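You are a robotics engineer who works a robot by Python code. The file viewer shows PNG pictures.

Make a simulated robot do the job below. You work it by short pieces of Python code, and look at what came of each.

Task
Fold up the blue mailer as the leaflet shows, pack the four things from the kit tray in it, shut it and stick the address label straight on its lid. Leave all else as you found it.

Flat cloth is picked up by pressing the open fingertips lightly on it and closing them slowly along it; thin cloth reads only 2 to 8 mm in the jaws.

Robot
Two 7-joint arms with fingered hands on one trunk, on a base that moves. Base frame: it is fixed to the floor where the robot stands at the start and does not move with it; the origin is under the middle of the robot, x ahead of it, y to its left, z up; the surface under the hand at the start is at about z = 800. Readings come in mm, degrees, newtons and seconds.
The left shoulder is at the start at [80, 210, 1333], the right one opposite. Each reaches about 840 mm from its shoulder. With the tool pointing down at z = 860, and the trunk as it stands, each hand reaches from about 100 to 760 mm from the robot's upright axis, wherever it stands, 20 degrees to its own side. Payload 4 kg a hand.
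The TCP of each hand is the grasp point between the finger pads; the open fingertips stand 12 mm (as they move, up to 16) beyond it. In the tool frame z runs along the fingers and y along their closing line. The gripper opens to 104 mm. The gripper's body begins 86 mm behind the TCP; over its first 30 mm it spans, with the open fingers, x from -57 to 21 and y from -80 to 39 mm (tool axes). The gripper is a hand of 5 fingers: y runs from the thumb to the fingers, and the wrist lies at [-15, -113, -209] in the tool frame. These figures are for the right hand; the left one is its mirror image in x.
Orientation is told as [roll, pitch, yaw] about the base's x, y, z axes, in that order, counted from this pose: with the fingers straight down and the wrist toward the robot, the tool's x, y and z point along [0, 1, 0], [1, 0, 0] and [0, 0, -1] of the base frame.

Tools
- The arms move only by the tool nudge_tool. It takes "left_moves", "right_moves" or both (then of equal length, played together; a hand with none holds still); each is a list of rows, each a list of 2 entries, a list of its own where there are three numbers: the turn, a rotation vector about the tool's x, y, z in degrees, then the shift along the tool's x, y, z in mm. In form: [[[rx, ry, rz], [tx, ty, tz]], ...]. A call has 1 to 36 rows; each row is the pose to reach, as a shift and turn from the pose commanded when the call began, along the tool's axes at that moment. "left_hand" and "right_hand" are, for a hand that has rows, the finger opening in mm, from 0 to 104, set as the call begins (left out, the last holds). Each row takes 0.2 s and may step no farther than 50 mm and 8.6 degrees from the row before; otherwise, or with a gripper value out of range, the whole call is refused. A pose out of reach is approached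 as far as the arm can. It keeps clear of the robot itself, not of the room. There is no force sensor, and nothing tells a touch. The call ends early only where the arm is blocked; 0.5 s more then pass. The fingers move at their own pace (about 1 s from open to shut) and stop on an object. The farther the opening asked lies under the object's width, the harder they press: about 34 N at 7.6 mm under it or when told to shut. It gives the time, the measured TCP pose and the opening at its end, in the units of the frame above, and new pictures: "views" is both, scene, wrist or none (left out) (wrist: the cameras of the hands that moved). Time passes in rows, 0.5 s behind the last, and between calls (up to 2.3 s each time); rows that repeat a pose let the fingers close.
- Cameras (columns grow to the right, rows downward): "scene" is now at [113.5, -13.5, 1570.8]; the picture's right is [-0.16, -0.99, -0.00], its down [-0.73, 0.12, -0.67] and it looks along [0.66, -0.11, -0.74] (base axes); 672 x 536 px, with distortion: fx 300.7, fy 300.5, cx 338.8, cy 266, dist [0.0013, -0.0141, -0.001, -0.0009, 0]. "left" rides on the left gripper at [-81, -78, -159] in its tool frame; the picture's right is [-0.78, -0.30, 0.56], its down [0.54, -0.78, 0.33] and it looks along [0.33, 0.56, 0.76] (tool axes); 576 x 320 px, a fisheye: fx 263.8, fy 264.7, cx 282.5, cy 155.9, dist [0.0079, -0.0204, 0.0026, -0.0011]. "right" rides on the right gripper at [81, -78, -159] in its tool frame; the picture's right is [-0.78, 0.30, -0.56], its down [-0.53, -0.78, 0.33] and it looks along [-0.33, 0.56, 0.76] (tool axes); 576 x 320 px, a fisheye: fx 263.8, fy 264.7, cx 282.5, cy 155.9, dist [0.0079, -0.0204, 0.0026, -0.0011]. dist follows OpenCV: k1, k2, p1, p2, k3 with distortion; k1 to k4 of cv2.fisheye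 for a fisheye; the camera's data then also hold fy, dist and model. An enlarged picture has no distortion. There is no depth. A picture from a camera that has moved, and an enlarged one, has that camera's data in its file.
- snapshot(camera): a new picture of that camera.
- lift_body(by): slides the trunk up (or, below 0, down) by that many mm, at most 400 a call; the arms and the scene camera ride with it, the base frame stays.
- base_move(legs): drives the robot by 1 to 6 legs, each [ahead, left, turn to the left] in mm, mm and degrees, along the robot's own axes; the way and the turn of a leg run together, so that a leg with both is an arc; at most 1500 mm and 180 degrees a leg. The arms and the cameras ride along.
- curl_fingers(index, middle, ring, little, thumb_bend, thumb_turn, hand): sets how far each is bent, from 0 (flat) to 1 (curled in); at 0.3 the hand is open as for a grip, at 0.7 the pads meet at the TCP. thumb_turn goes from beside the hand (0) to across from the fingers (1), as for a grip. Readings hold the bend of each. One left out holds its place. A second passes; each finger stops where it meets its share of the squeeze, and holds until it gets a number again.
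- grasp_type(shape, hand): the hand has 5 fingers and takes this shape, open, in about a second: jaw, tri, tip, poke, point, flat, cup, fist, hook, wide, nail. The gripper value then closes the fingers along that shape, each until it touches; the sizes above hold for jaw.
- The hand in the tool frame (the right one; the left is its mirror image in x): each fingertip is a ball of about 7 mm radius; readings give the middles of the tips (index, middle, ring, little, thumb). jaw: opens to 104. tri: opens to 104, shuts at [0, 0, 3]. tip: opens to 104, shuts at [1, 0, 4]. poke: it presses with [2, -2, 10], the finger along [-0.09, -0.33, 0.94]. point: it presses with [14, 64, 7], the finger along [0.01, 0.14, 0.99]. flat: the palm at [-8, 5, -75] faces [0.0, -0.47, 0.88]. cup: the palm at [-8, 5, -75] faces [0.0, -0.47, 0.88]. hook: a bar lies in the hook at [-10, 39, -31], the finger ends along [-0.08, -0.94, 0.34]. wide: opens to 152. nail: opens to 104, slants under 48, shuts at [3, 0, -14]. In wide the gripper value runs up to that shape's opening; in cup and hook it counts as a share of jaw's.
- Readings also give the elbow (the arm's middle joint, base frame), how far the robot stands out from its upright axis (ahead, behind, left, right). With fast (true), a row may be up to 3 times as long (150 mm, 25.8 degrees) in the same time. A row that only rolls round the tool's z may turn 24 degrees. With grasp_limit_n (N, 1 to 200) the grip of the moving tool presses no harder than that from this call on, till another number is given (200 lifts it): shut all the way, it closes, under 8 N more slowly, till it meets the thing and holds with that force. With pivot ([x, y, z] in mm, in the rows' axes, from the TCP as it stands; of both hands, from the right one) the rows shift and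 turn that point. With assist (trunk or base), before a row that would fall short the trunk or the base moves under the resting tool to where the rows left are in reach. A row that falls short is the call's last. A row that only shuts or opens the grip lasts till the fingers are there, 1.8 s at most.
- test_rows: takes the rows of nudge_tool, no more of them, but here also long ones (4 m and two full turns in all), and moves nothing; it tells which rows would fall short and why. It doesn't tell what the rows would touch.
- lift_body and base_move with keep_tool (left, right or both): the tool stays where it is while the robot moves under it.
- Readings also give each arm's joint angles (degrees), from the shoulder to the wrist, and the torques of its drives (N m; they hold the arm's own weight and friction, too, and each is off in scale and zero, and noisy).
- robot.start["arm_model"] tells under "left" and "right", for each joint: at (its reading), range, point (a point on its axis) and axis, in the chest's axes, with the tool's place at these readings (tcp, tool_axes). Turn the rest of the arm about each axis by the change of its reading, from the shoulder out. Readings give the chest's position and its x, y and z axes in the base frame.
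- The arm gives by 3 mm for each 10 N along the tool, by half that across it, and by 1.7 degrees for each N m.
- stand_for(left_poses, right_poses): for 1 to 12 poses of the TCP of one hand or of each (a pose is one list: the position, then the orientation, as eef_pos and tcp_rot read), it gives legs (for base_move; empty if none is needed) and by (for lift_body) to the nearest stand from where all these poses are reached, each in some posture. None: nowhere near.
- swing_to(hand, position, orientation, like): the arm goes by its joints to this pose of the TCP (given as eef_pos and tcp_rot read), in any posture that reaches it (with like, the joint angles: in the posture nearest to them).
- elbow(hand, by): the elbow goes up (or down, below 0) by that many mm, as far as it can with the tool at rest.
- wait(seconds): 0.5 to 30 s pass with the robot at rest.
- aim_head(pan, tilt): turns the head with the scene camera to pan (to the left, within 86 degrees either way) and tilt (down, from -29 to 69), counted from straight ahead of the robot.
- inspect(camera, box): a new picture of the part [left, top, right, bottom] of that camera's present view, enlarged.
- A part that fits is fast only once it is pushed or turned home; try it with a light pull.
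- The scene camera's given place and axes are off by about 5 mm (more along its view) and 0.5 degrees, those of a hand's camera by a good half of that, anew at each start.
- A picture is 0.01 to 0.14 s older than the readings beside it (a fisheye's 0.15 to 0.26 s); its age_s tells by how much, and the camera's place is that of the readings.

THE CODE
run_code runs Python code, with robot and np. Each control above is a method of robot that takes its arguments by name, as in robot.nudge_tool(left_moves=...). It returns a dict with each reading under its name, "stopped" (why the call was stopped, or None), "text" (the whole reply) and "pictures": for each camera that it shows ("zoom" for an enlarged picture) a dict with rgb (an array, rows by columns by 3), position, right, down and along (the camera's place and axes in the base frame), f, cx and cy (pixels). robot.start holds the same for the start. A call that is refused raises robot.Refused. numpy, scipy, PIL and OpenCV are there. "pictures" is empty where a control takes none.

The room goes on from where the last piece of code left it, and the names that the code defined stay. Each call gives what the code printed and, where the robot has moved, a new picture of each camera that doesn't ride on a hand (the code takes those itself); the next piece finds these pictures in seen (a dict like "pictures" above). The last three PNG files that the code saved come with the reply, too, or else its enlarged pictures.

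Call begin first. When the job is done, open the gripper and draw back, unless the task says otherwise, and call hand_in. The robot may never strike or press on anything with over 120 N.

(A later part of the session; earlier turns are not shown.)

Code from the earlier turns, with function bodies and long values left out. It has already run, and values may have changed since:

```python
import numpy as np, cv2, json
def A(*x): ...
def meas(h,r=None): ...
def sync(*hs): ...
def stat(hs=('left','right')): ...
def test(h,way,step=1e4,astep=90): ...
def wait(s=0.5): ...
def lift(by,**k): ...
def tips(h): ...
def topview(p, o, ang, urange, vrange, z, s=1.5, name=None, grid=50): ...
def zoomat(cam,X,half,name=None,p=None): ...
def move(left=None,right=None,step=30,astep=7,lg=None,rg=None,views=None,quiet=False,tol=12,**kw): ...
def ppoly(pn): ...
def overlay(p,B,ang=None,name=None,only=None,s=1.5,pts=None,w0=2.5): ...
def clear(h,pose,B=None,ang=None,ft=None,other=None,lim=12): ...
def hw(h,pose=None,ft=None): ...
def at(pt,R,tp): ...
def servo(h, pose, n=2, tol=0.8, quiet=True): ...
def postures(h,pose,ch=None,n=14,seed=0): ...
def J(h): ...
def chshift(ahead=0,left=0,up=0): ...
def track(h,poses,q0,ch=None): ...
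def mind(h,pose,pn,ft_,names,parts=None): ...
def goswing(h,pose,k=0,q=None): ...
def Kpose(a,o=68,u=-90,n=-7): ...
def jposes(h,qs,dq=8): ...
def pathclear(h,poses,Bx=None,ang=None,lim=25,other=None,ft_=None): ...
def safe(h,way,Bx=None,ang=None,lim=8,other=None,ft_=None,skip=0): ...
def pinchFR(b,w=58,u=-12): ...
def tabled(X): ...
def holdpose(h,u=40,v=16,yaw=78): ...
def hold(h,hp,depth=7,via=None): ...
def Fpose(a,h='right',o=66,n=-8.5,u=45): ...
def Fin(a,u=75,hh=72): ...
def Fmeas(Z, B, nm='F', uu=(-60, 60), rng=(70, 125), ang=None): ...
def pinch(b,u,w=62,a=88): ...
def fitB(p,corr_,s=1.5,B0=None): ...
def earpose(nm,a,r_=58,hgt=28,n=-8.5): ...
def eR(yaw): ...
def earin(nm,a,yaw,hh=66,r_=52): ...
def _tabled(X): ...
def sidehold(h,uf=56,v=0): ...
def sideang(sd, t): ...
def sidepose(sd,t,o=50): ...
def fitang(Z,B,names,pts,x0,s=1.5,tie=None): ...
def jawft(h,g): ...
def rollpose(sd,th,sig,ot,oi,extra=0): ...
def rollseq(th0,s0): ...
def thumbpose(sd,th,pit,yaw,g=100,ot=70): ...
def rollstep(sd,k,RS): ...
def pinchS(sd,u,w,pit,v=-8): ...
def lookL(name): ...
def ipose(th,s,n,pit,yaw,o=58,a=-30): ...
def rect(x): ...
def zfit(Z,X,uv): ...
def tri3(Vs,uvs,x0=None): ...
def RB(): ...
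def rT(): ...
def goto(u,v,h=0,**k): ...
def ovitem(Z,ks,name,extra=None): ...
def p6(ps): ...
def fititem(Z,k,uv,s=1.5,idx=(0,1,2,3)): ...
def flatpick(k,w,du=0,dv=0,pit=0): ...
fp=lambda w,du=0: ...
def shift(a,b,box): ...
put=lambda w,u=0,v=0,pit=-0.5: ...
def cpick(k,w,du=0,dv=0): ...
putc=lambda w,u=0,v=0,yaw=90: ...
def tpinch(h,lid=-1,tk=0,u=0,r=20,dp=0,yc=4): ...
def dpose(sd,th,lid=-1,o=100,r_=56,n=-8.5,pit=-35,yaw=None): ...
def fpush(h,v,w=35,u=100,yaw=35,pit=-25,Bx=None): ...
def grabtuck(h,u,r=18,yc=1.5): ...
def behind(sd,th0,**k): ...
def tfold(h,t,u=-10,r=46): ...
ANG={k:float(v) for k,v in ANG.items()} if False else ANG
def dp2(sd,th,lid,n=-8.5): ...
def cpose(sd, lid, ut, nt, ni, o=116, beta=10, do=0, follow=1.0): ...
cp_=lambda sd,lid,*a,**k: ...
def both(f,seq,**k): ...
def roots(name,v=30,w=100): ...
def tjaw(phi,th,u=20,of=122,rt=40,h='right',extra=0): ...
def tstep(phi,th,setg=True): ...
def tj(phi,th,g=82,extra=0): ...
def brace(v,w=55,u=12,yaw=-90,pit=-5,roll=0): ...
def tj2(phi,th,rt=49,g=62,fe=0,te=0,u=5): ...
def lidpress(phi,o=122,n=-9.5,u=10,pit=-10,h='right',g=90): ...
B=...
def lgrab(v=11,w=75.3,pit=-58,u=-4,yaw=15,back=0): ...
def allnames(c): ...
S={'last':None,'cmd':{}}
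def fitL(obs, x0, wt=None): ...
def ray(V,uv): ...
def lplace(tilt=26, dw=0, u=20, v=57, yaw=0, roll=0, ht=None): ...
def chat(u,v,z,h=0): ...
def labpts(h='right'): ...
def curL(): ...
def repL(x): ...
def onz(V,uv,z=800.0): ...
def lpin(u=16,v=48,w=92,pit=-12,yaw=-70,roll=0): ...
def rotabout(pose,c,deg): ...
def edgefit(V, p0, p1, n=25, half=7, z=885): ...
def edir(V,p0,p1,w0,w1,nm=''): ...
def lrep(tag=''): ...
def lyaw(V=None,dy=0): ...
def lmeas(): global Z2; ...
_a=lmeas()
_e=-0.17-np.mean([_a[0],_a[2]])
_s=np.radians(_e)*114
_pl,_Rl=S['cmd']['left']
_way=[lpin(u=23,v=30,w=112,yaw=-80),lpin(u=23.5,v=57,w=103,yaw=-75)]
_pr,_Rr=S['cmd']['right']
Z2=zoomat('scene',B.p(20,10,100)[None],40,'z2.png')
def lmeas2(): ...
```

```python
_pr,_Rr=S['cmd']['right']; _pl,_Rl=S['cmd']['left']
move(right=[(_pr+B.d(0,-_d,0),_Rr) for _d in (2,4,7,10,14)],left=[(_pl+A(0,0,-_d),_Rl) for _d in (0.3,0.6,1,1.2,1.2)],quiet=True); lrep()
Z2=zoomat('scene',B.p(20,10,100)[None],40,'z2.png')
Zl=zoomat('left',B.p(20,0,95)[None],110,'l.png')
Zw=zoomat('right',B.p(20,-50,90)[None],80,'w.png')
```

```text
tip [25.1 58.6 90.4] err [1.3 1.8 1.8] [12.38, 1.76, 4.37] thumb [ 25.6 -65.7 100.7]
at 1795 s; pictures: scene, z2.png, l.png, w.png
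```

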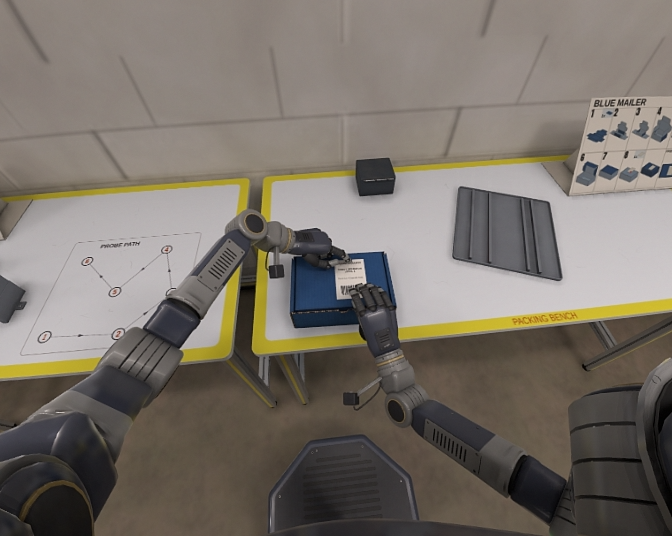

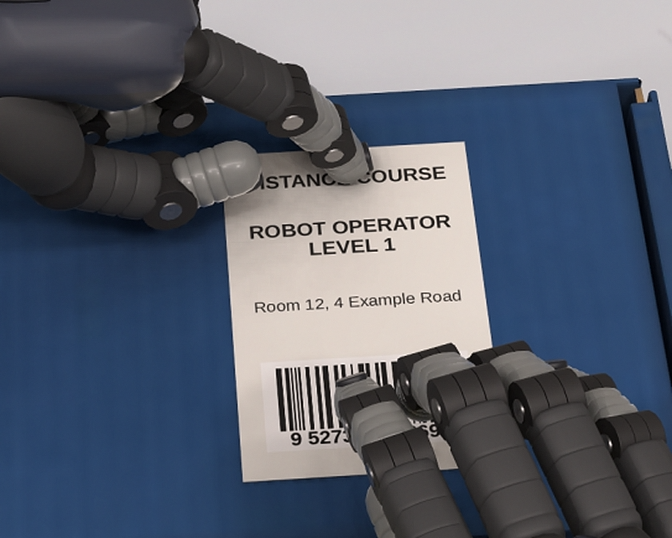

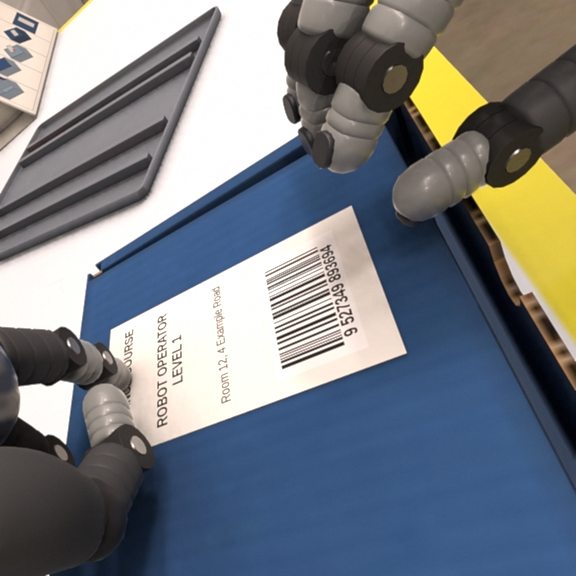

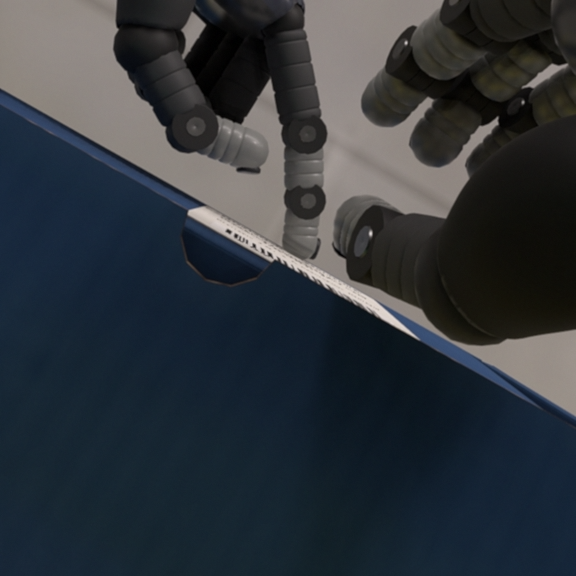

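```python
_pr,_Rr=S['cmd']['right']; _pl,_Rl=S['cmd']['left']
move(right=[(_pr+B.d(0,-15,12),_Rr),(_pr+B.d(30,-60,50),_Rr),(_pr+B.d(130,-70,70),_Rr)],step=15,quiet=True)
move(left=[(_pl+A(0,0,-2),_Rl),(_pl+A(0,0,-4),_Rl)],quiet=True); lrep()
move(left=[(_pl+A(0,0,5),_Rl),(_pl+A(0,0,40),_Rl),lpin(u=-90,v=80,w=175)],step=15,quiet=True); stat()
Z=zoomat('scene',B.p(0,0,80)[None],70,'z.png')
topview(Z,B.p(0,0,0)[:2],B.h,(-150,150),(-110,115),884,s=3,name='t.png',grid=20);
Zl=zoomat('left',B.p(0,0,85)[None],150,'l.png')
```

```text
tip [25.3 59.  90.8] err [0.4 1.3 4.1] [10.06, 0.84, 2.69] thumb [ 156.5 -138.2  172.7]
left pos [671.6  13.2 963.9] rpy [  0.  -11.8 -78.9] err [ 1.6 -1.8  2.4] 0.2 grip 0.0 J [28, 51, -49, 61, 78, -73, -62] elb [381, 282, 1086]
right pos [ 415.5 -259.4  981.1] rpy [ -0.2 -69.7   7.6] err [-0.3 -0.3  0.4] 0.2 grip 20.7 J [-63, -54, 18, 101, 47, 61, -22] elb [-19, -438, 1126]
t 1801.6 stopped None
at 1802 s; pictures: scene, z.png, t.png, l.png
```

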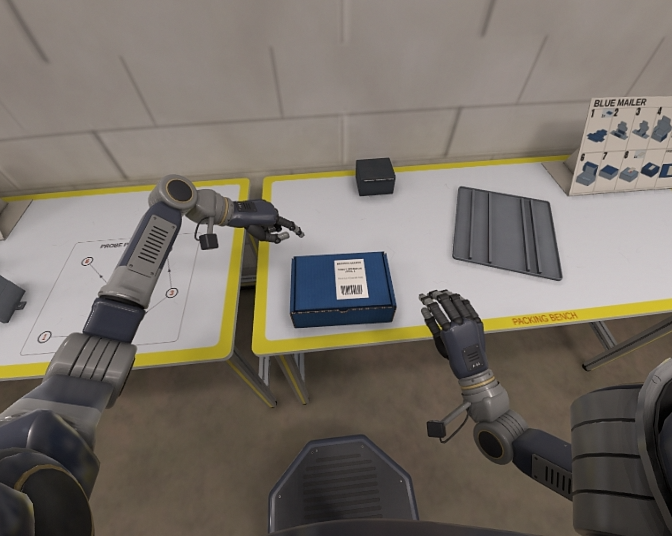

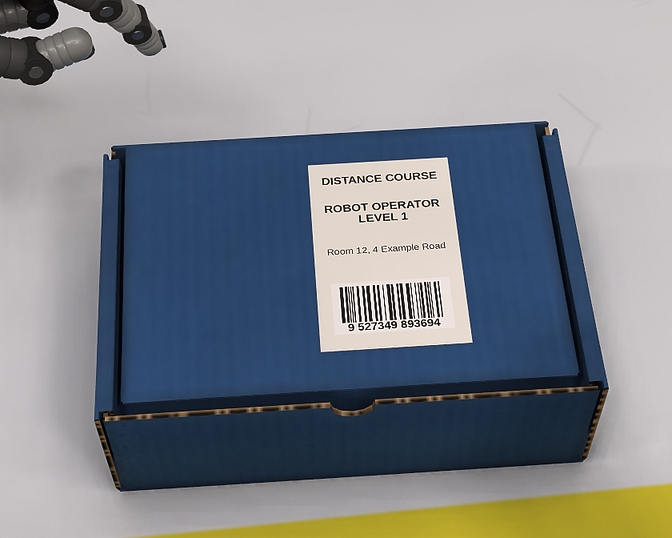

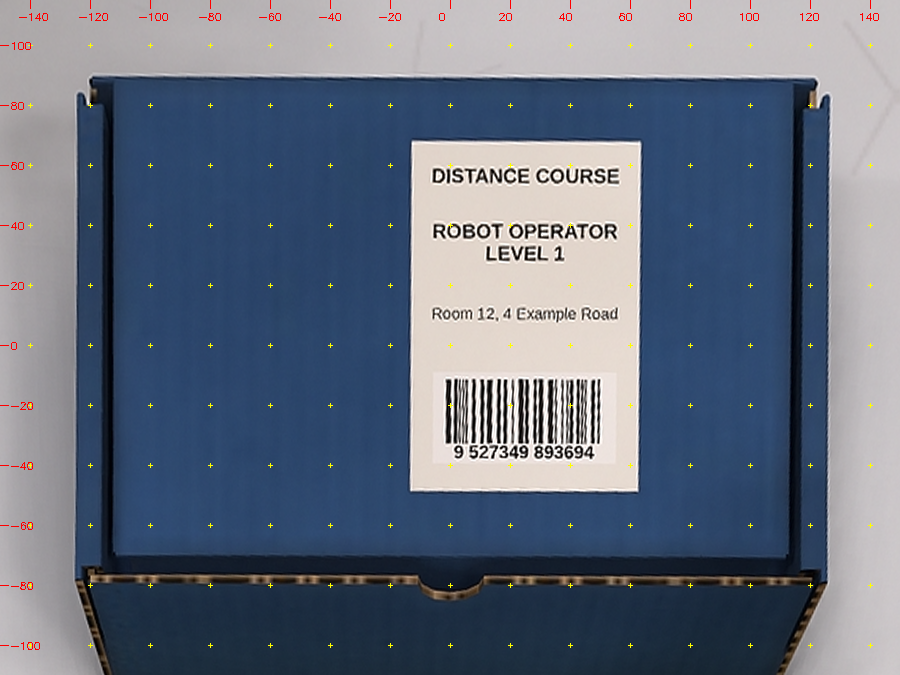

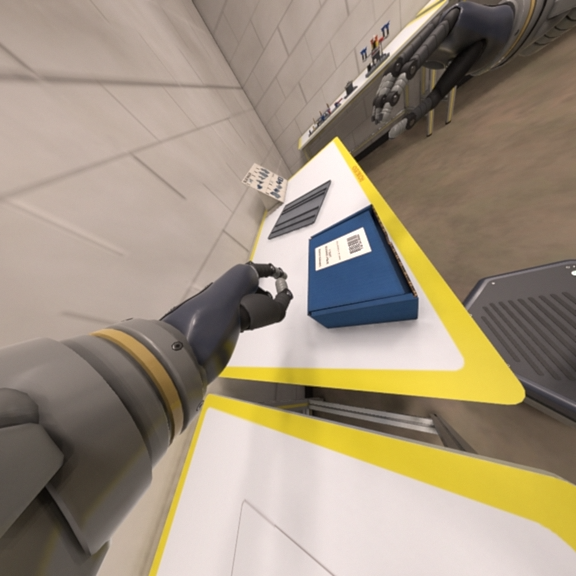

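```python
B_old=B; B=B.sub(0.7,2.3,-0.15)
overlay(Z,B,ANG,'o.png')
for _yaw,_pit in ((-75,-12),(-90,-8),(-105,-8),(-105,0)):
    _ps=lpin(u=0,v=87,w=75,yaw=_yaw,pit=_pit)
    print(_yaw,_pit,clear('left',_ps,B,ANG,lim=15),np.round(B.inv(_ps[0]+_ps[1]@A(*S['last']['left_fingertips'][4]))),test('left',[lpin(u=0,v=108,w=130,yaw=_yaw,pit=_pit),lpin(u=0,v=108,w=75,yaw=_yaw,pit=_pit),_ps],astep=30).split('\n')[0])
def rstop(v=-100,w=58,u=0,pit=-60,yaw=8): return at(B.p(u,v,w),B.R(0,pit,yaw),A(-2,3,4))
_ps=rstop(v=-90); print(clear('right',_ps,B,ANG,ft=jawft('right',0),lim=25),np.round(B.inv(_ps[0]+_ps[1]@A(-15,-113,-209))),np.round(B.inv(_ps[0]+_ps[1]@A(81,-78,-159))))
print(np.round([B.inv(_ps[0]+_ps[1]@_f) for _f in jawft('right',0)]))
print(test('right',[rstop(v=-125,w=130),rstop(v=-120),_ps],astep=30))
```

```text
-75 -12 index/K:-2 index/lid:-2 thumb/lid:1 thumb/K:2 middle/K:10 middle/lid:10 [-34.  73.  95.] every row is in reach
-90 -8 index/K:-2 index/lid:-2 thumb/K:4 thumb/lid:4 [-35.  82.  98.] left hand would fall short: row 1, 2 (row 1: joint 4 at its end (1 is at the shoulder); short by 8.0 mm and 1.0 degrees; the last pose is in reach with the trunk moved by -50.0 mm; with assist the robot looks for a place from which the rows are in reach)
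-105 -8 index/K:-1 index/lid:-1 thumb/K:9 thumb/lid:9 [-35.  92.  98.] left hand would fall short: row 2, 3, 4 (row 2: joint 4 at its end (1 is at the shoulder); short by 42.0 mm and 12.0 degrees; no clear posture reaches the last pose from here; it does with the base 100.0 mm ahead and 0.0 to the left and the trunk moved by -150.0; with assist the robot looks for a place from which the rows are in reach)
-105 0 index/K:-1 index/lid:-1 thumb/K:12 thumb/lid:12 [-32.  91. 102.] left hand would fall short: row 2, 3, 4 (row 2: joint 4 at its end (1 is at the shoulder); short by 37.0 mm and 11.0 degrees; no clear posture reaches the last pose from here; it does with the base 100.0 mm ahead and 0.0 to the left; it does with the tool turned by [11.0, -28.0, 0.0] degrees about the base axes; with assist the robot looks for a place from which the rows are in reach)
middle/F:-2 ring/F:-1 index/F:1 middle/tuck:1 ring/tuck:2 index/tuck:3 little/F:5 [  47. -328.   64.] [ -57. -281.   69.]
[[ -8. -89.  61.]
 [  9. -87.  61.]
 [ 25. -87.  64.]
 [ 41. -95.  72.]
 [ -1. -97.  49.]]
every row is in reach
right fingertips at the last pose, as now bent (base frame): [[504.0, -102.0, 877.0], [500.0, -119.0, 875.0], [496.0, -136.0, 877.0], [486.0, -151.0, 885.0], [483.0, -107.0, 848.0]]
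at 1802 s; pictures: scene, o.png
```

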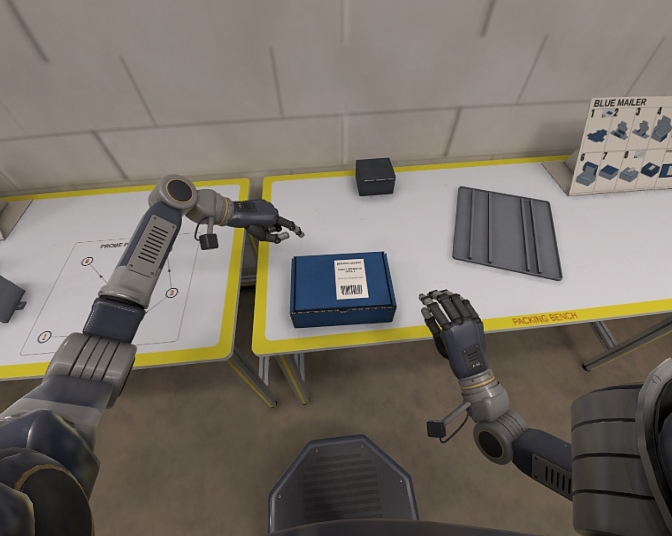

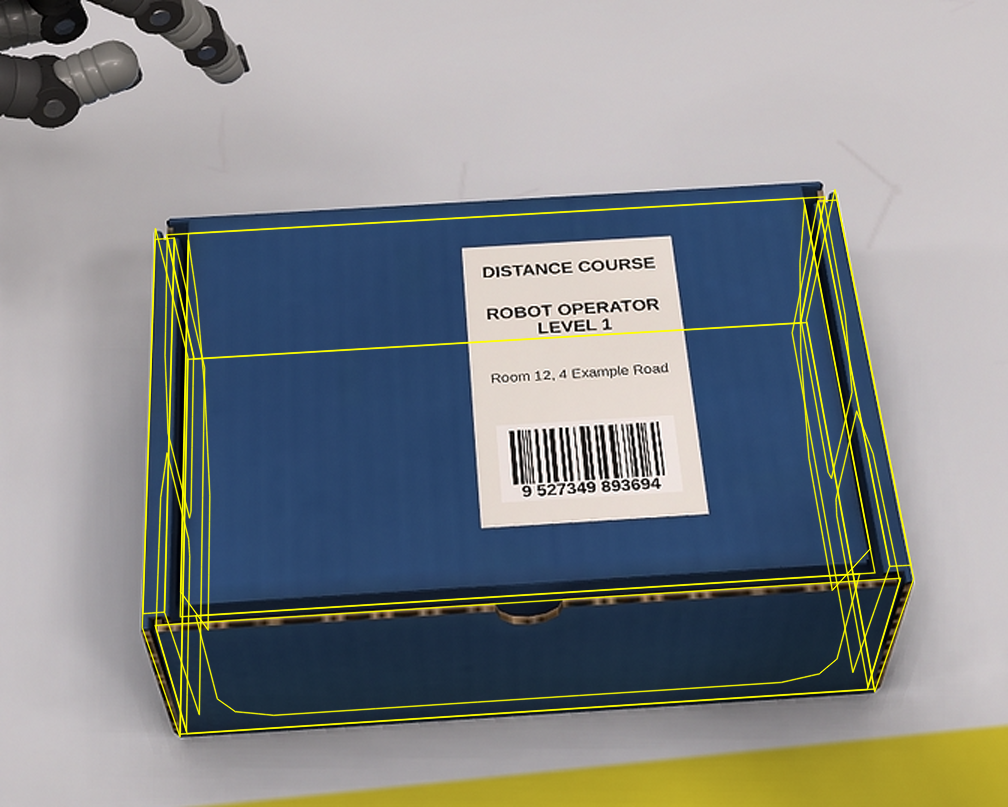

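```python
lift(-60,keep_tool='both'); sync('left','right')
move(right=[S['cmd']['right']],rg=0,grasp_limit_n=10,quiet=True); wait(0.5); sync('right')
_wr=[rstop(v=-130,w=140,u=60),rstop(v=-120,u=-12),rstop(v=-100,u=-12)]
safe('right',_wr,B,ANG,lim=6,other=hw('left'))
move(right=_wr,step=20,quiet=True); servo('right',_wr[-1])
def lback(v,w=77): return lpin(u=0,v=v,w=w,yaw=-88,pit=-4)
_wl=[lback(108,140),lback(106)]
print(clear('left',lback(86),B,ANG,lim=15))
safe('left',_wl,B,ANG,lim=8,other=hw('right'))
move(left=_wl,step=15,quiet=True); servo('left',_wl[-1]); stat()
print(np.round([B.inv(t) for t in tips('right')],1),np.round([B.inv(t) for t in tips('left')],1))
Z=zoomat('scene',B.p(0,0,80)[None],80,'z.png')
Zl=zoomat('left',B.p(0,60,85)[None],110,'l.png')
```

```text
[75.3, -14.0, 1225.8] None
index/K:-2 index/lid:-2 thumb/K:8 thumb/lid:8
left pos [702.6 -81.6 871.3] rpy [  0.3  -4.2 -96.9] err [0. 0. 0.] 0.0 grip 0.0 J [-2, 69, -45, 16, 84, -74, -87] elb [456, 157, 1110]
right pos [474.2 -98.1 857.5] rpy [ -0.8 -59.8  -0.3] err [ 0.1 -0.3  0.2] 0.0 grip 0.2 J [-43, -21, -8, 90, 60, 52, -57] elb [26, -308, 955]
t 1814.5 stopped None
[[ -17.4 -101.4   59.9]
 [  -0.6 -100.4   60.2]
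 [  17.1 -101.6   60.2]
 [  32.5 -108.    69.5]
 [  -9.9 -105.1   54.7]] [[ -1.1 104.   75.3]
 [-73.8 125.  129. ]
 [-79.2 140.1 133.9]
 [-78.9 152.2 137.7]
 [-33.3  99.  101.2]]
at 1815 s; pictures: scene, z.png, l.png
```

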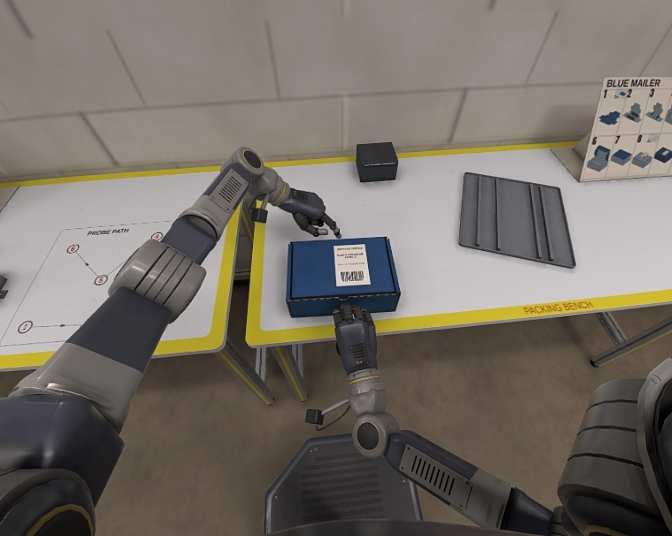

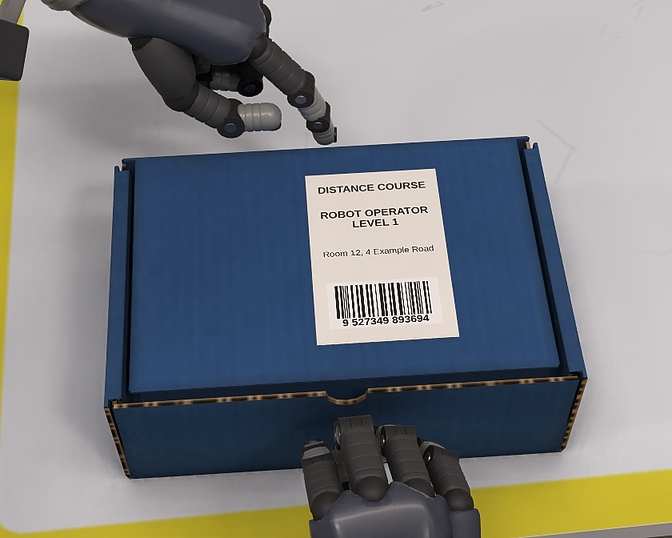

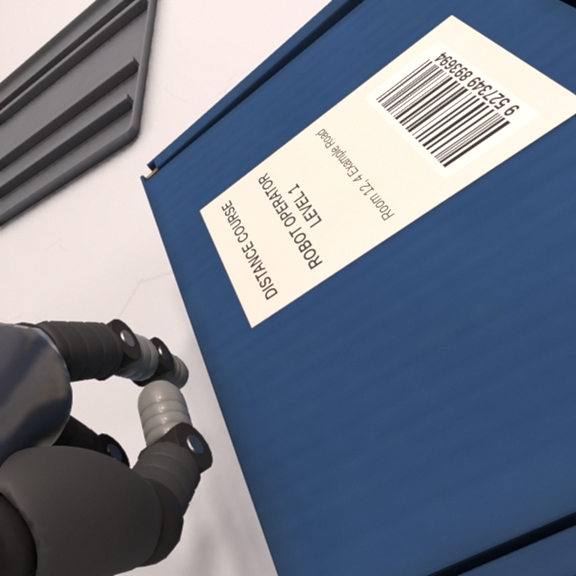

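```python
move(right=rstop(v=-91.5,u=-12),step=4,quiet=True)
for _v in (98,94,91,88,85):
    move(left=lback(_v,78),step=3,quiet=True); print(_v,np.round(B.inv(tips('left')[0]),1),np.round(B.inv(tips('right')[1]),1),S['last']['left_joint torques'])
Z=zoomat('scene',B.p(0,0,80)[None],80,'z.png')
Zl=zoomat('left',B.p(0,60,85)[None],110,'l.png')
```

```text
98 [-1.8 97.5 79.2] [ -5.  -91.5  59.6] [-0.67, 16.53, 1.24, 4.14, 0.94, -0.1, -0.02]
94 [-2.  94.3 77.2] [ -5.  -91.5  59.6] [-0.39, 16.05, 1.3, 3.97, 0.94, -0.07, -0.06]
91 [-1.2 94.2 78.5] [ -5.1 -91.3  59.6] [0.08, 15.13, 1.42, 4.21, 0.9, -0.31, 0.02]
88 [-1.1 87.3 78.5] [ -5.1 -91.6  59.7] [-0.74, 15.27, 1.27, 4.0, 0.91, -0.44, 0.0]
85 [-1.9 85.9 78.4] [ -5.1 -91.7  59.7] [-1.35, 14.56, 1.47, 4.13, 1.03, -0.59, -0.1]
at 1820 s; pictures: scene, z.png, l.png
```

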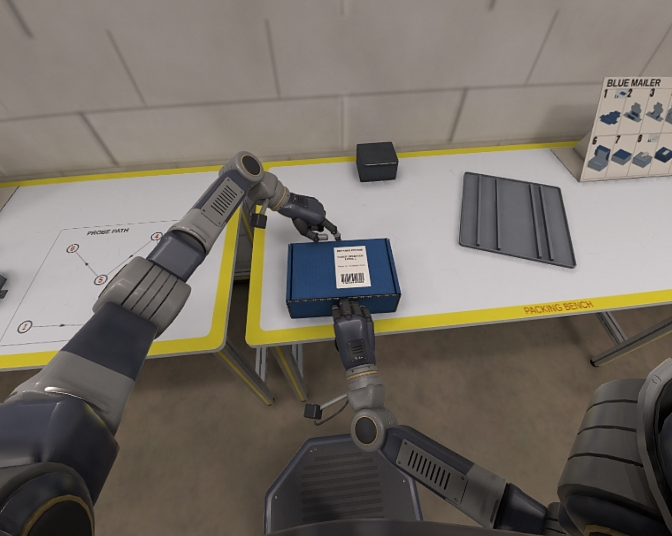

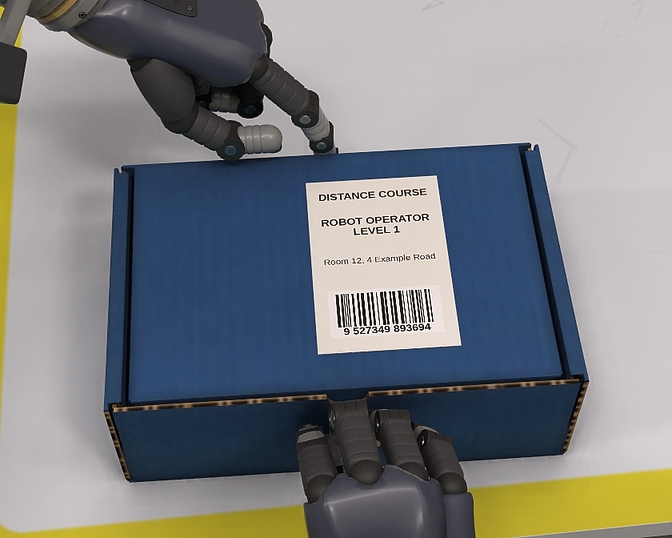

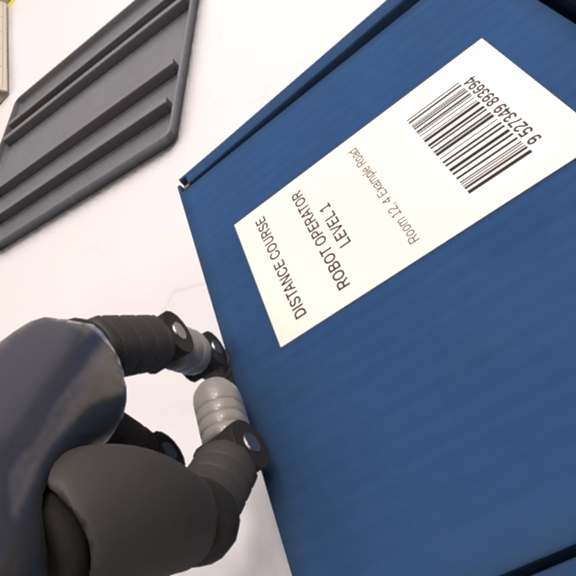

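```python
for _v in (82,79,76):
    move(left=lback(_v,78),step=3,quiet=True); print(_v,np.round(B.inv(tips('left')[0]),1),np.round(B.inv(tips('right')[1]),1),S['last']['left_joint torques'],S['last']['right_joint torques'])
Z=zoomat('scene',B.p(0,0,80)[None],80,'z.png')
Zl=zoomat('left',B.p(0,60,85)[None],110,'l.png')
```

```text
82 [ 0.3 83.1 77.7] [ -5.1 -91.9  59.7] [-1.21, 14.12, 1.27, 4.39, 1.03, -0.78, -0.03] [0.36, 1.3, 0.67, 6.05, -0.72, 0.76, 0.05]
79 [-0.3 81.5 77.8] [ -4.1 -92.2  59.1] [-1.4, 14.03, 1.33, 4.74, 1.16, -0.93, -0.01] [0.42, 1.51, 1.15, 5.97, -0.67, 0.79, 0.04]
76 [ 0.4 79.9 77.5] [ -6.3 -93.5  59.3] [-1.73, 13.08, 0.87, 4.74, 1.17, -1.51, -0.07] [0.9, 1.98, 1.66, 5.94, -0.59, 0.85, 0.02]
at 1822 s; pictures: scene, z.png, l.png
```

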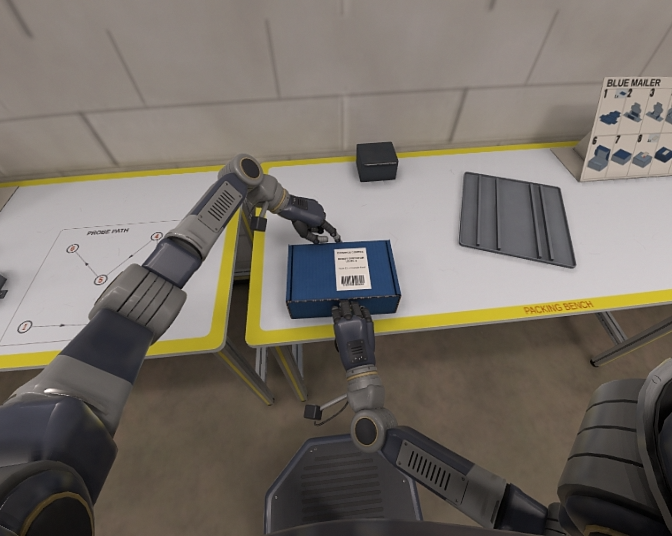

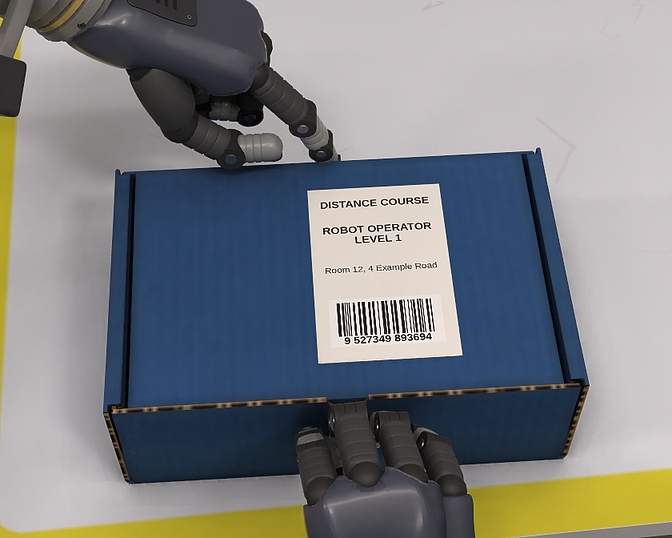

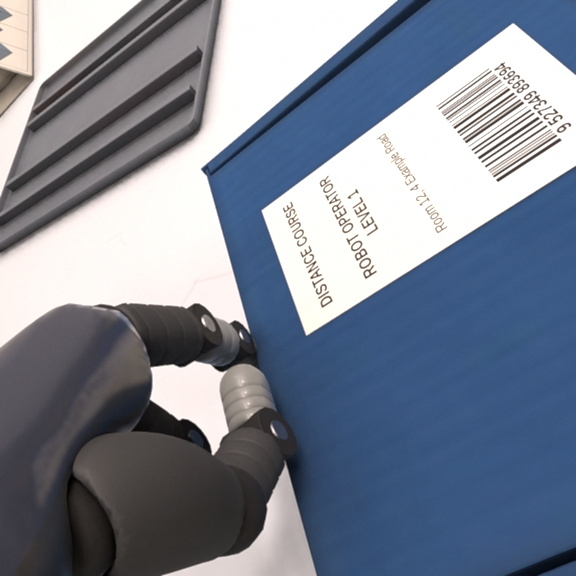

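```python
move(left=[lback(84,78),lback(98,78),lback(100,130),lpin(u=-50,v=80,w=160)],step=8,quiet=True)
move(right=[rstop(v=-105,u=-12),rstop(v=-135,u=-5,w=70),rstop(v=-140,u=130,w=130)],step=15,quiet=True); wait(1)
Z=zoomat('scene',B.p(0,0,70)[None],75,'z.png')
overlay(Z,B,ANG,'o.png')
topview(Z,B.p(0,0,0)[:2],B.h,(-150,150),(-110,115),884,s=3,name='t.png',grid=20);
```

```text
at 1830 s; pictures: scene, z.png, o.png, t.png
```

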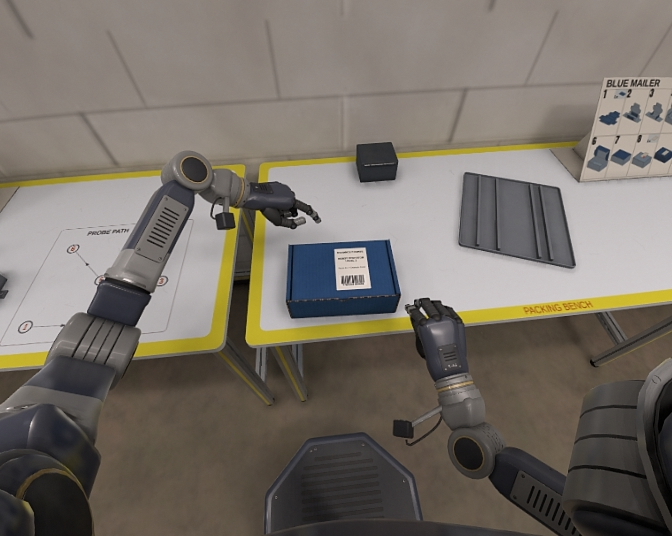

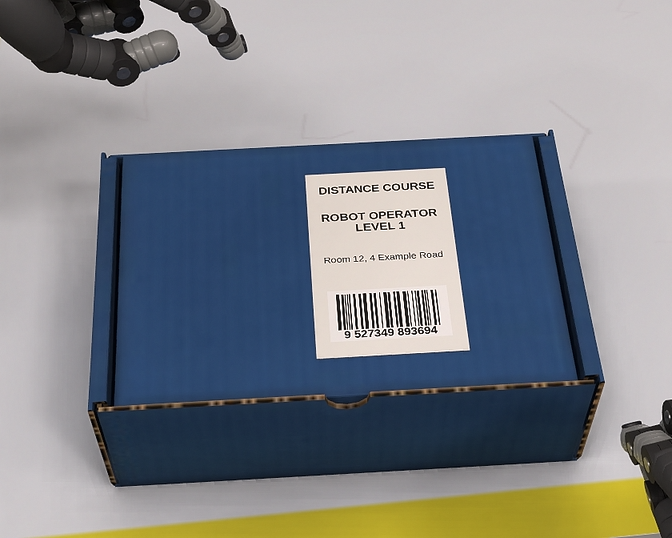

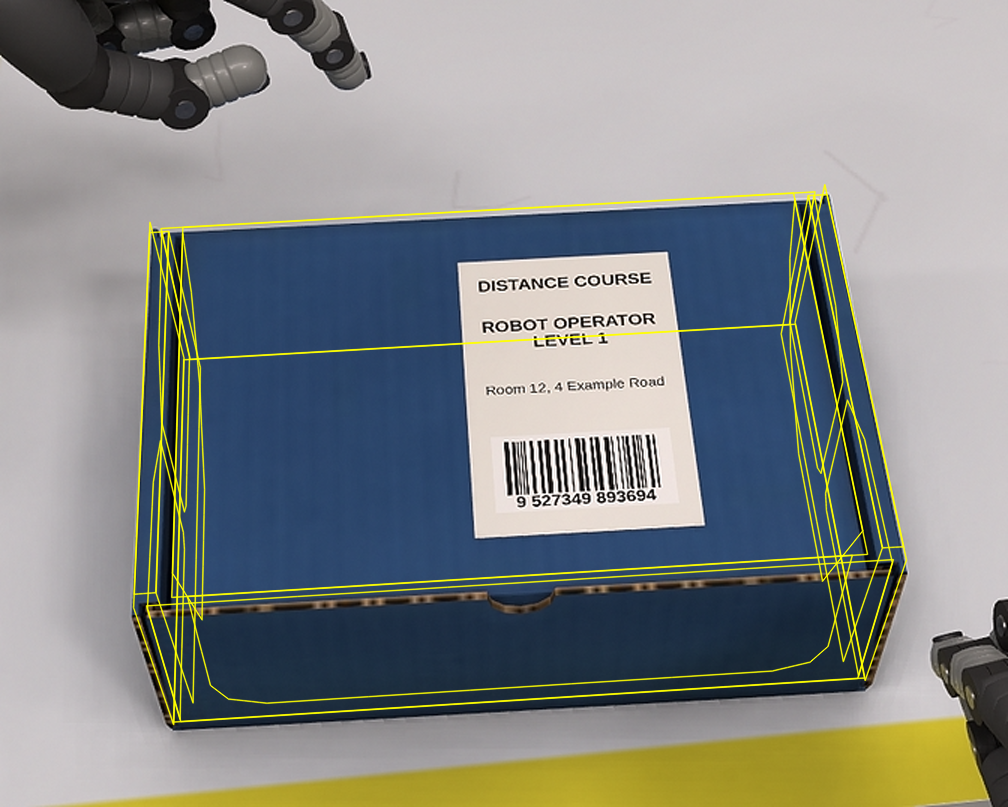

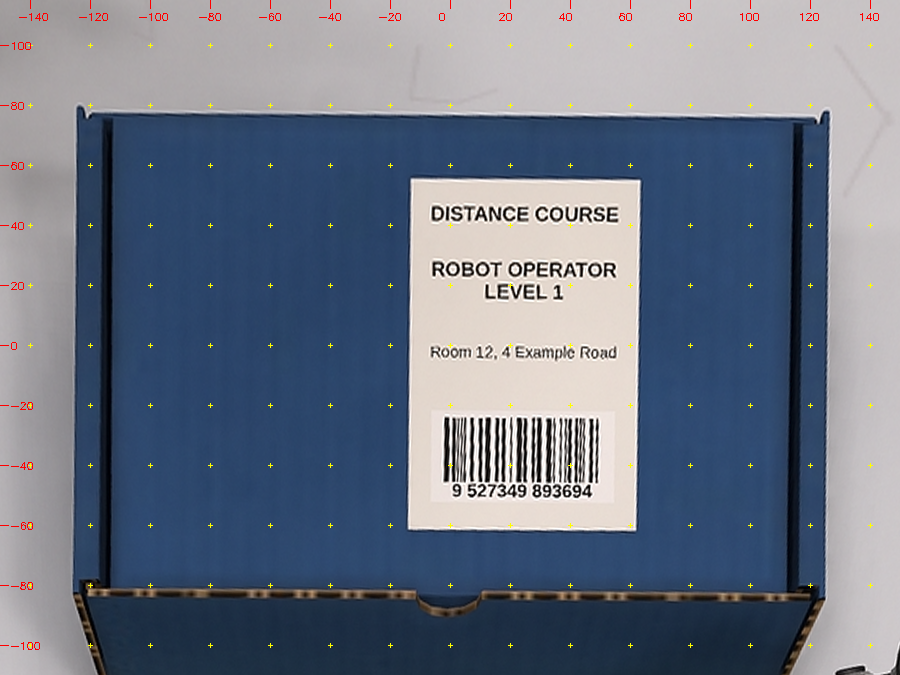

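```python
B=B.sub(0.2,-3.0,-0.4)
_wl=[lpin(u=24,v=0,w=130),lpin(u=24,v=0,w=100)]
safe('left',_wl,B,ANG,lim=6,other=hw('right'))
move(left=_wl,step=15,quiet=True); servo('left',_wl[-1]); lrep()
for _w in (92,88,85,83):
    move(left=lpin(u=24,v=0,w=_w),step=4,quiet=True); lrep(_w)
wait(1.0); lrep()
Z=zoomat('scene',B.p(0,0,70)[None],75,'z.png')
move(left=lpin(u=24,v=0,w=102),step=6,quiet=True); lrep()
```

```text
tip [24.9 -0.9 99. ] err [0. 0. 0.] [10.19, 2.86, 4.56] thumb [ 127.6 -139.   125.1]
92 tip [24.9 -0.1 91.3] err [-0.1  1.2 -0.4] [9.14, 2.31, 5.12] thumb [ 127.6 -139.   125. ]
88 tip [24.4  0.1 90.6] err [-0.4  0.7  1.6] [8.5, 2.05, 3.82] thumb [ 127.5 -139.3  125.2]
85 tip [23.   0.3 88.3] err [-2.   0.8  2.6] [7.99, 1.12, 3.45] thumb [ 127.3 -139.4  125.2]
83 tip [24.2 -0.2 87.6] err [-1.9  0.7  4.1] [7.14, 0.11, 2.64] thumb [ 127.2 -139.3  125.2]
 tip [25.3 -0.1 87.2] err [-0.8  0.8  3.7] [7.73, 0.25, 2.39] thumb [ 127.5 -139.4  125.2]
 tip [21.9 -0.3 99.6] err [-0.9  1.  -0.6] [9.92, 2.39, 4.74] thumb [ 127.6 -139.   125.2]
at 1839 s; pictures: scene, z.png
```

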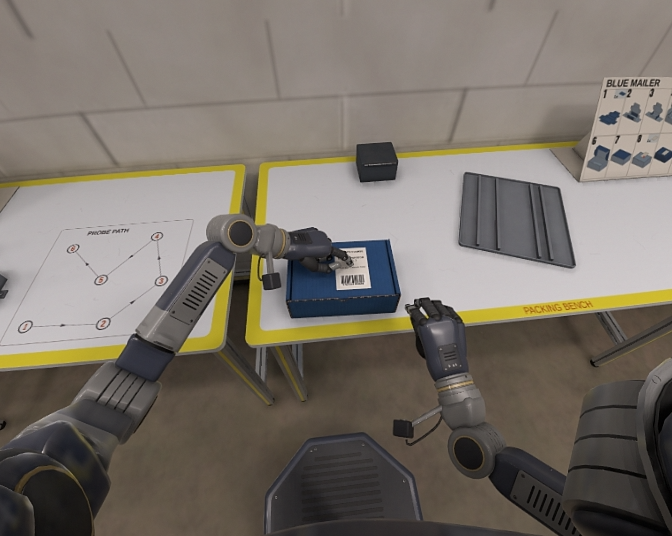

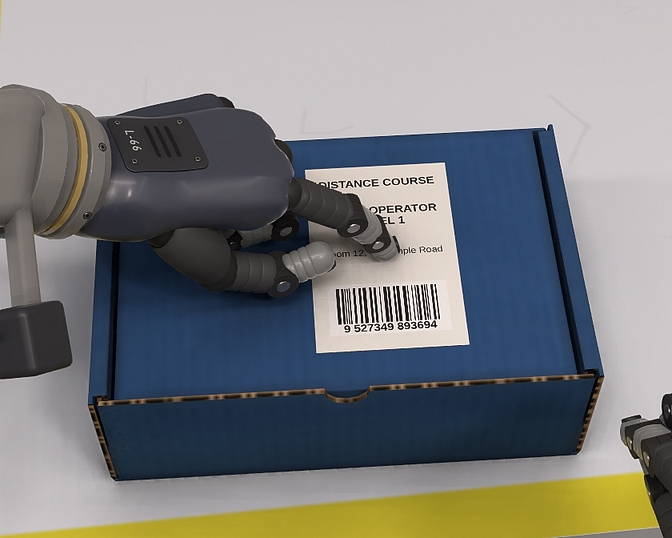

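```python
def dab(u,v,w=79):
    move(left=[lpin(u=u,v=v,w=102)],step=25,quiet=True); _t0=S['last']['left_joint torques'][1]
    _ps=lpin(u=u,v=v,w=w)
    move(left=[lpin(u=u,v=v,w=92),lpin(u=u,v=v,w=86),_ps,_ps,_ps],step=6,quiet=True)
    print((u,v),np.round(B.inv(tips('left')[0]),1),'dJ2',round(_t0-S['last']['left_joint torques'][1],1),'other tips w',np.round([B.inv(t)[2] for t in tips('left')[1:]]))
    move(left=[lpin(u=u,v=v,w=90),lpin(u=u,v=v,w=102)],step=8,quiet=True)
print(clear('left',lpin(u=52,v=-47,w=87),B,ANG,other=hw('right'),lim=15))
for _uv in [(24,0),(24,24),(24,47),(-3,47),(52,47)]: dab(*_uv)
Z=zoomat('scene',B.p(0,0,70)[None],75,'z.png')
```

```text
index/lid:-8 thumb/lid:13
(24, 0) [24.1  0.9 90.5] dJ2 2.3 other tips w [129. 133. 137. 108.]
(24, 24) [22.4 25.4 89.2] dJ2 4.0 other tips w [128. 132. 136. 107.]
(24, 47) [24.3 49.5 87.1] dJ2 4.0 other tips w [126. 130. 134. 105.]
(-3, 47) [-2.8 47.3 90. ] dJ2 3.3 other tips w [129. 133. 136. 108.]
(52, 47) [52.2 47.3 88.3] dJ2 3.4 other tips w [127. 131. 135. 107.]
at 1859 s; pictures: scene, z.png
```

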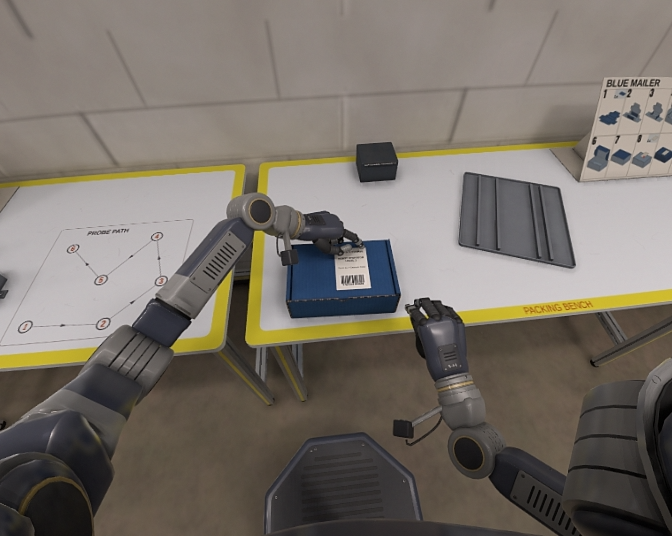

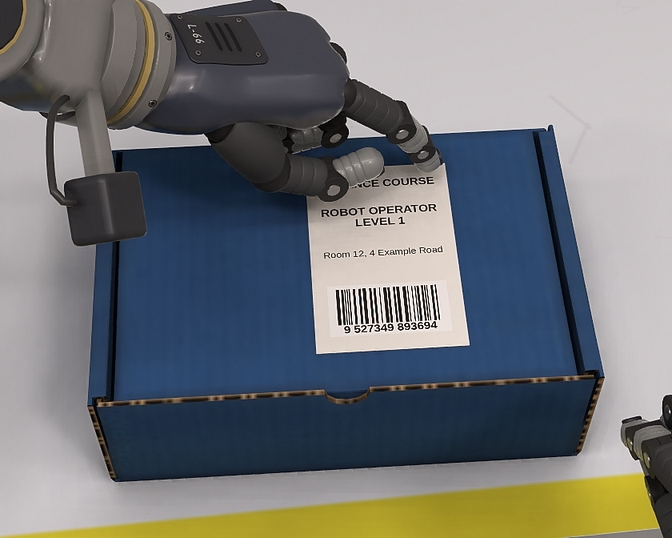

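```python
for _uv in [(52,16),(-3,16),(-3,-16),(52,-16),(24,-24),(52,-47),(24,-47),(-3,-47)]: dab(*_uv,w=78)
dab(24,0,w=74)
move(left=[lpin(u=24,v=0,w=135),lpin(u=-130,v=60,w=190)],step=20,quiet=True); wait(1)
Z=zoomat('scene',B.p(0,0,70)[None],75,'z.png')
topview(Z,B.p(0,0,0)[:2],B.h,(-150,150),(-110,115),884,s=3,name='t.png',grid=20);
```

```text
(52, 16) [53.4 16.8 89.5] dJ2 3.7 other tips w [128. 132. 136. 107.]
(-3, 16) [-3.  16.6 88.6] dJ2 4.3 other tips w [126. 130. 134. 105.]
(-3, -16) [ -3.2 -15.5  87.1] dJ2 3.2 other tips w [126. 130. 134. 105.]
(52, -16) [ 52.8 -14.8  88.6] dJ2 2.6 other tips w [128. 132. 136. 107.]
(24, -24) [ 24.4 -23.1  87.2] dJ2 3.1 other tips w [126. 129. 133. 105.]
(52, -47) [ 52.9 -46.7  85.8] dJ2 1.7 other tips w [125. 129. 132. 104.]
(24, -47) [ 25.1 -48.   85.6] dJ2 2.6 other tips w [125. 129. 133. 104.]
(-3, -47) [ -2.6 -45.4  88.2] dJ2 3.1 other tips w [127. 131. 135. 106.]
(24, 0) [26.2  1.2 87. ] dJ2 3.8 other tips w [124. 128. 132. 104.]
at 1897 s; pictures: scene, z.png, t.png
```

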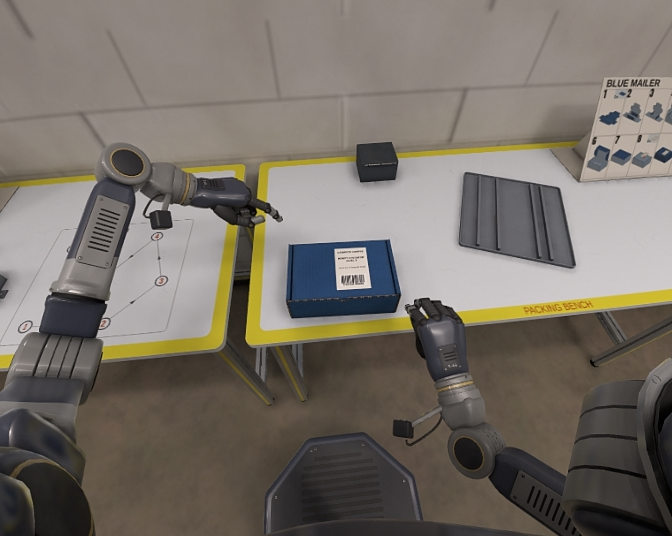

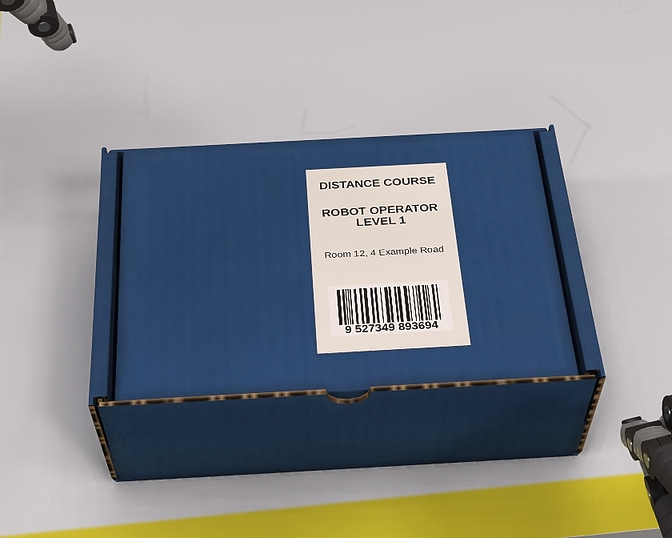

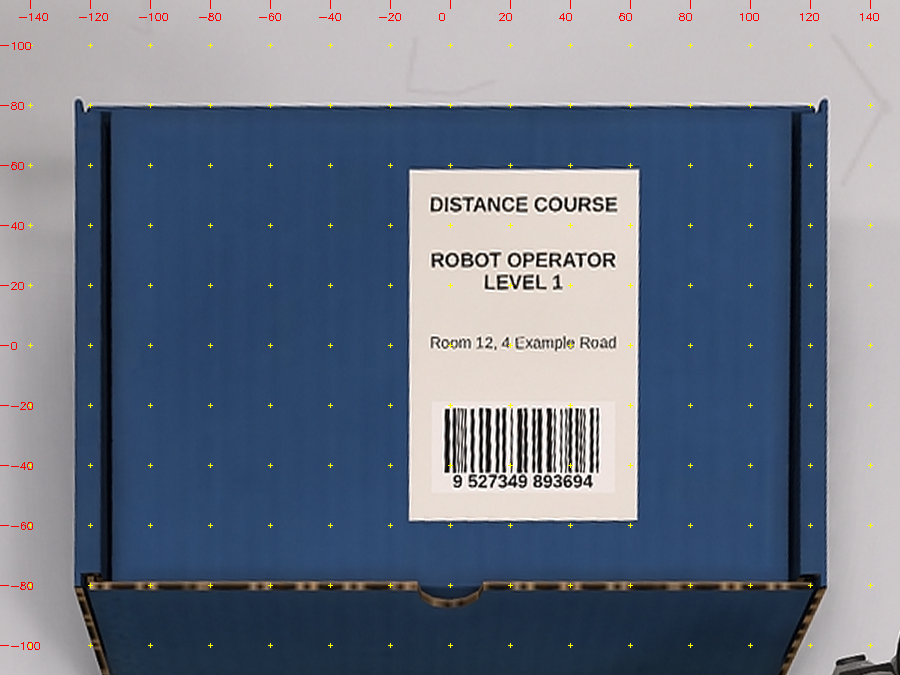

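```python
def lp2(u,v,w): return lpin(u=u,v=v,w=w,pit=8,yaw=-65)
_wl=[lp2(0,0,160),lp2(24,0,125),lp2(24,0,102)]
safe('left',_wl,B,ANG,lim=8,other=hw('right'))
print(test('left',_wl+[lp2(24,32,74),lp2(24,-32,74)],astep=30).split('\n')[0])
move(left=_wl,step=15,quiet=True); servo('left',_wl[-1])
for _v in (0,32,-32):
    move(left=lp2(24,_v,102),step=15,quiet=True); _t0=np.array(S['last']['left_joint torques'])
    _ps=lp2(23,_v,74)
    move(left=[lp2(24,_v,92),_ps,_ps,_ps,_ps,_ps],step=4,quiet=True)
    print(_v,np.round(B.inv(tips('left')[0]),1),np.round(_t0-S['last']['left_joint torques'],1))
    move(left=[lp2(24,_v,90),lp2(24,_v,102)],step=6,quiet=True)
move(left=[lp2(24,-32,140),lpin(u=-150,v=40,w=200)],step=20,quiet=True); wait(2)
Z=zoomat('scene',B.p(0,0,70)[None],75,'z.png')
```

```text
every row is in reach
0 [25.3  2.1 89.3] [1.9 5.6 6.  5.6 1.4 1.5 0.2]
STOPPED: None ['left']
left pos [602.1 -90.4 895.1] rpy [ -0.4   4.6 -74.5] err [ 3.2 -0.9 12.9] 3.4 grip 0.0 J [16, 55, -62, 71, 61, -71, -26] elb [413, 236, 1044]
t 1909.9 stopped None
Traceback (most recent call last):
  File "code290", line 9, in <module>
    move(left=[lp2(24,_v,92),_ps,_ps,_ps,_ps,_ps],step=4,quiet=True)
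    ~~~~^^^^^^^^^^^^^^^^^^^^^^^^^^^^^^^^^^^^^^^^^^^^^^^^^^^^^^^^^^^^
RuntimeError: move fell short
at 1910 s; pictures: scene
```

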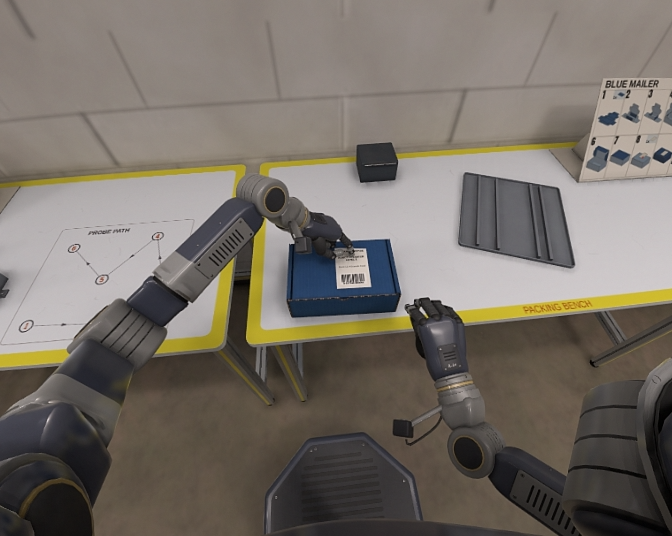

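```python
print(np.round(B.inv(S['cmd']['left'][0])-B.inv(meas('left')[0]),1))
move(left=[lp2(24,32,92),lp2(24,32,108)],step=6,quiet=True,tol=25); lrep(); servo('left',lp2(24,32,108)); 
move(left=lp2(24,-32,102),step=15,quiet=True); _t0=np.array(S['last']['left_joint torques'])
_ps=lp2(23,-32,76)
move(left=[lp2(24,-32,92),_ps,_ps,_ps,_ps,_ps],step=4,quiet=True,tol=20)
print(np.round(B.inv(tips('left')[0]),1),np.round(_t0-S['last']['left_joint torques'],1))
move(left=[lp2(24,-32,90),lp2(24,-32,102),lp2(24,-32,140),lpin(u=-150,v=40,w=200)],step=12,quiet=True); wait(2)
Z=zoomat('scene',B.p(0,0,70)[None],75,'z.png')
topview(Z,B.p(0,0,0)[:2],B.h,(-150,150),(-110,115),884,s=3,name='t.png',grid=20);
Zl=zoomat('left',B.p(0,0,70)[None],75,'l.png')
```

```text
[0. 0. 0.]
 tip [23.9 32.7 90.3] err [  1.1   1.  -13.8] [11.8, 1.91, 2.92] thumb [ 127.8 -139.3  125.5]
[ 25.  -33.6  88.6] [1.  4.8 5.1 4.2 1.2 1.4 0.1]
at 1924 s; pictures: scene, z.png, t.png, l.png
```

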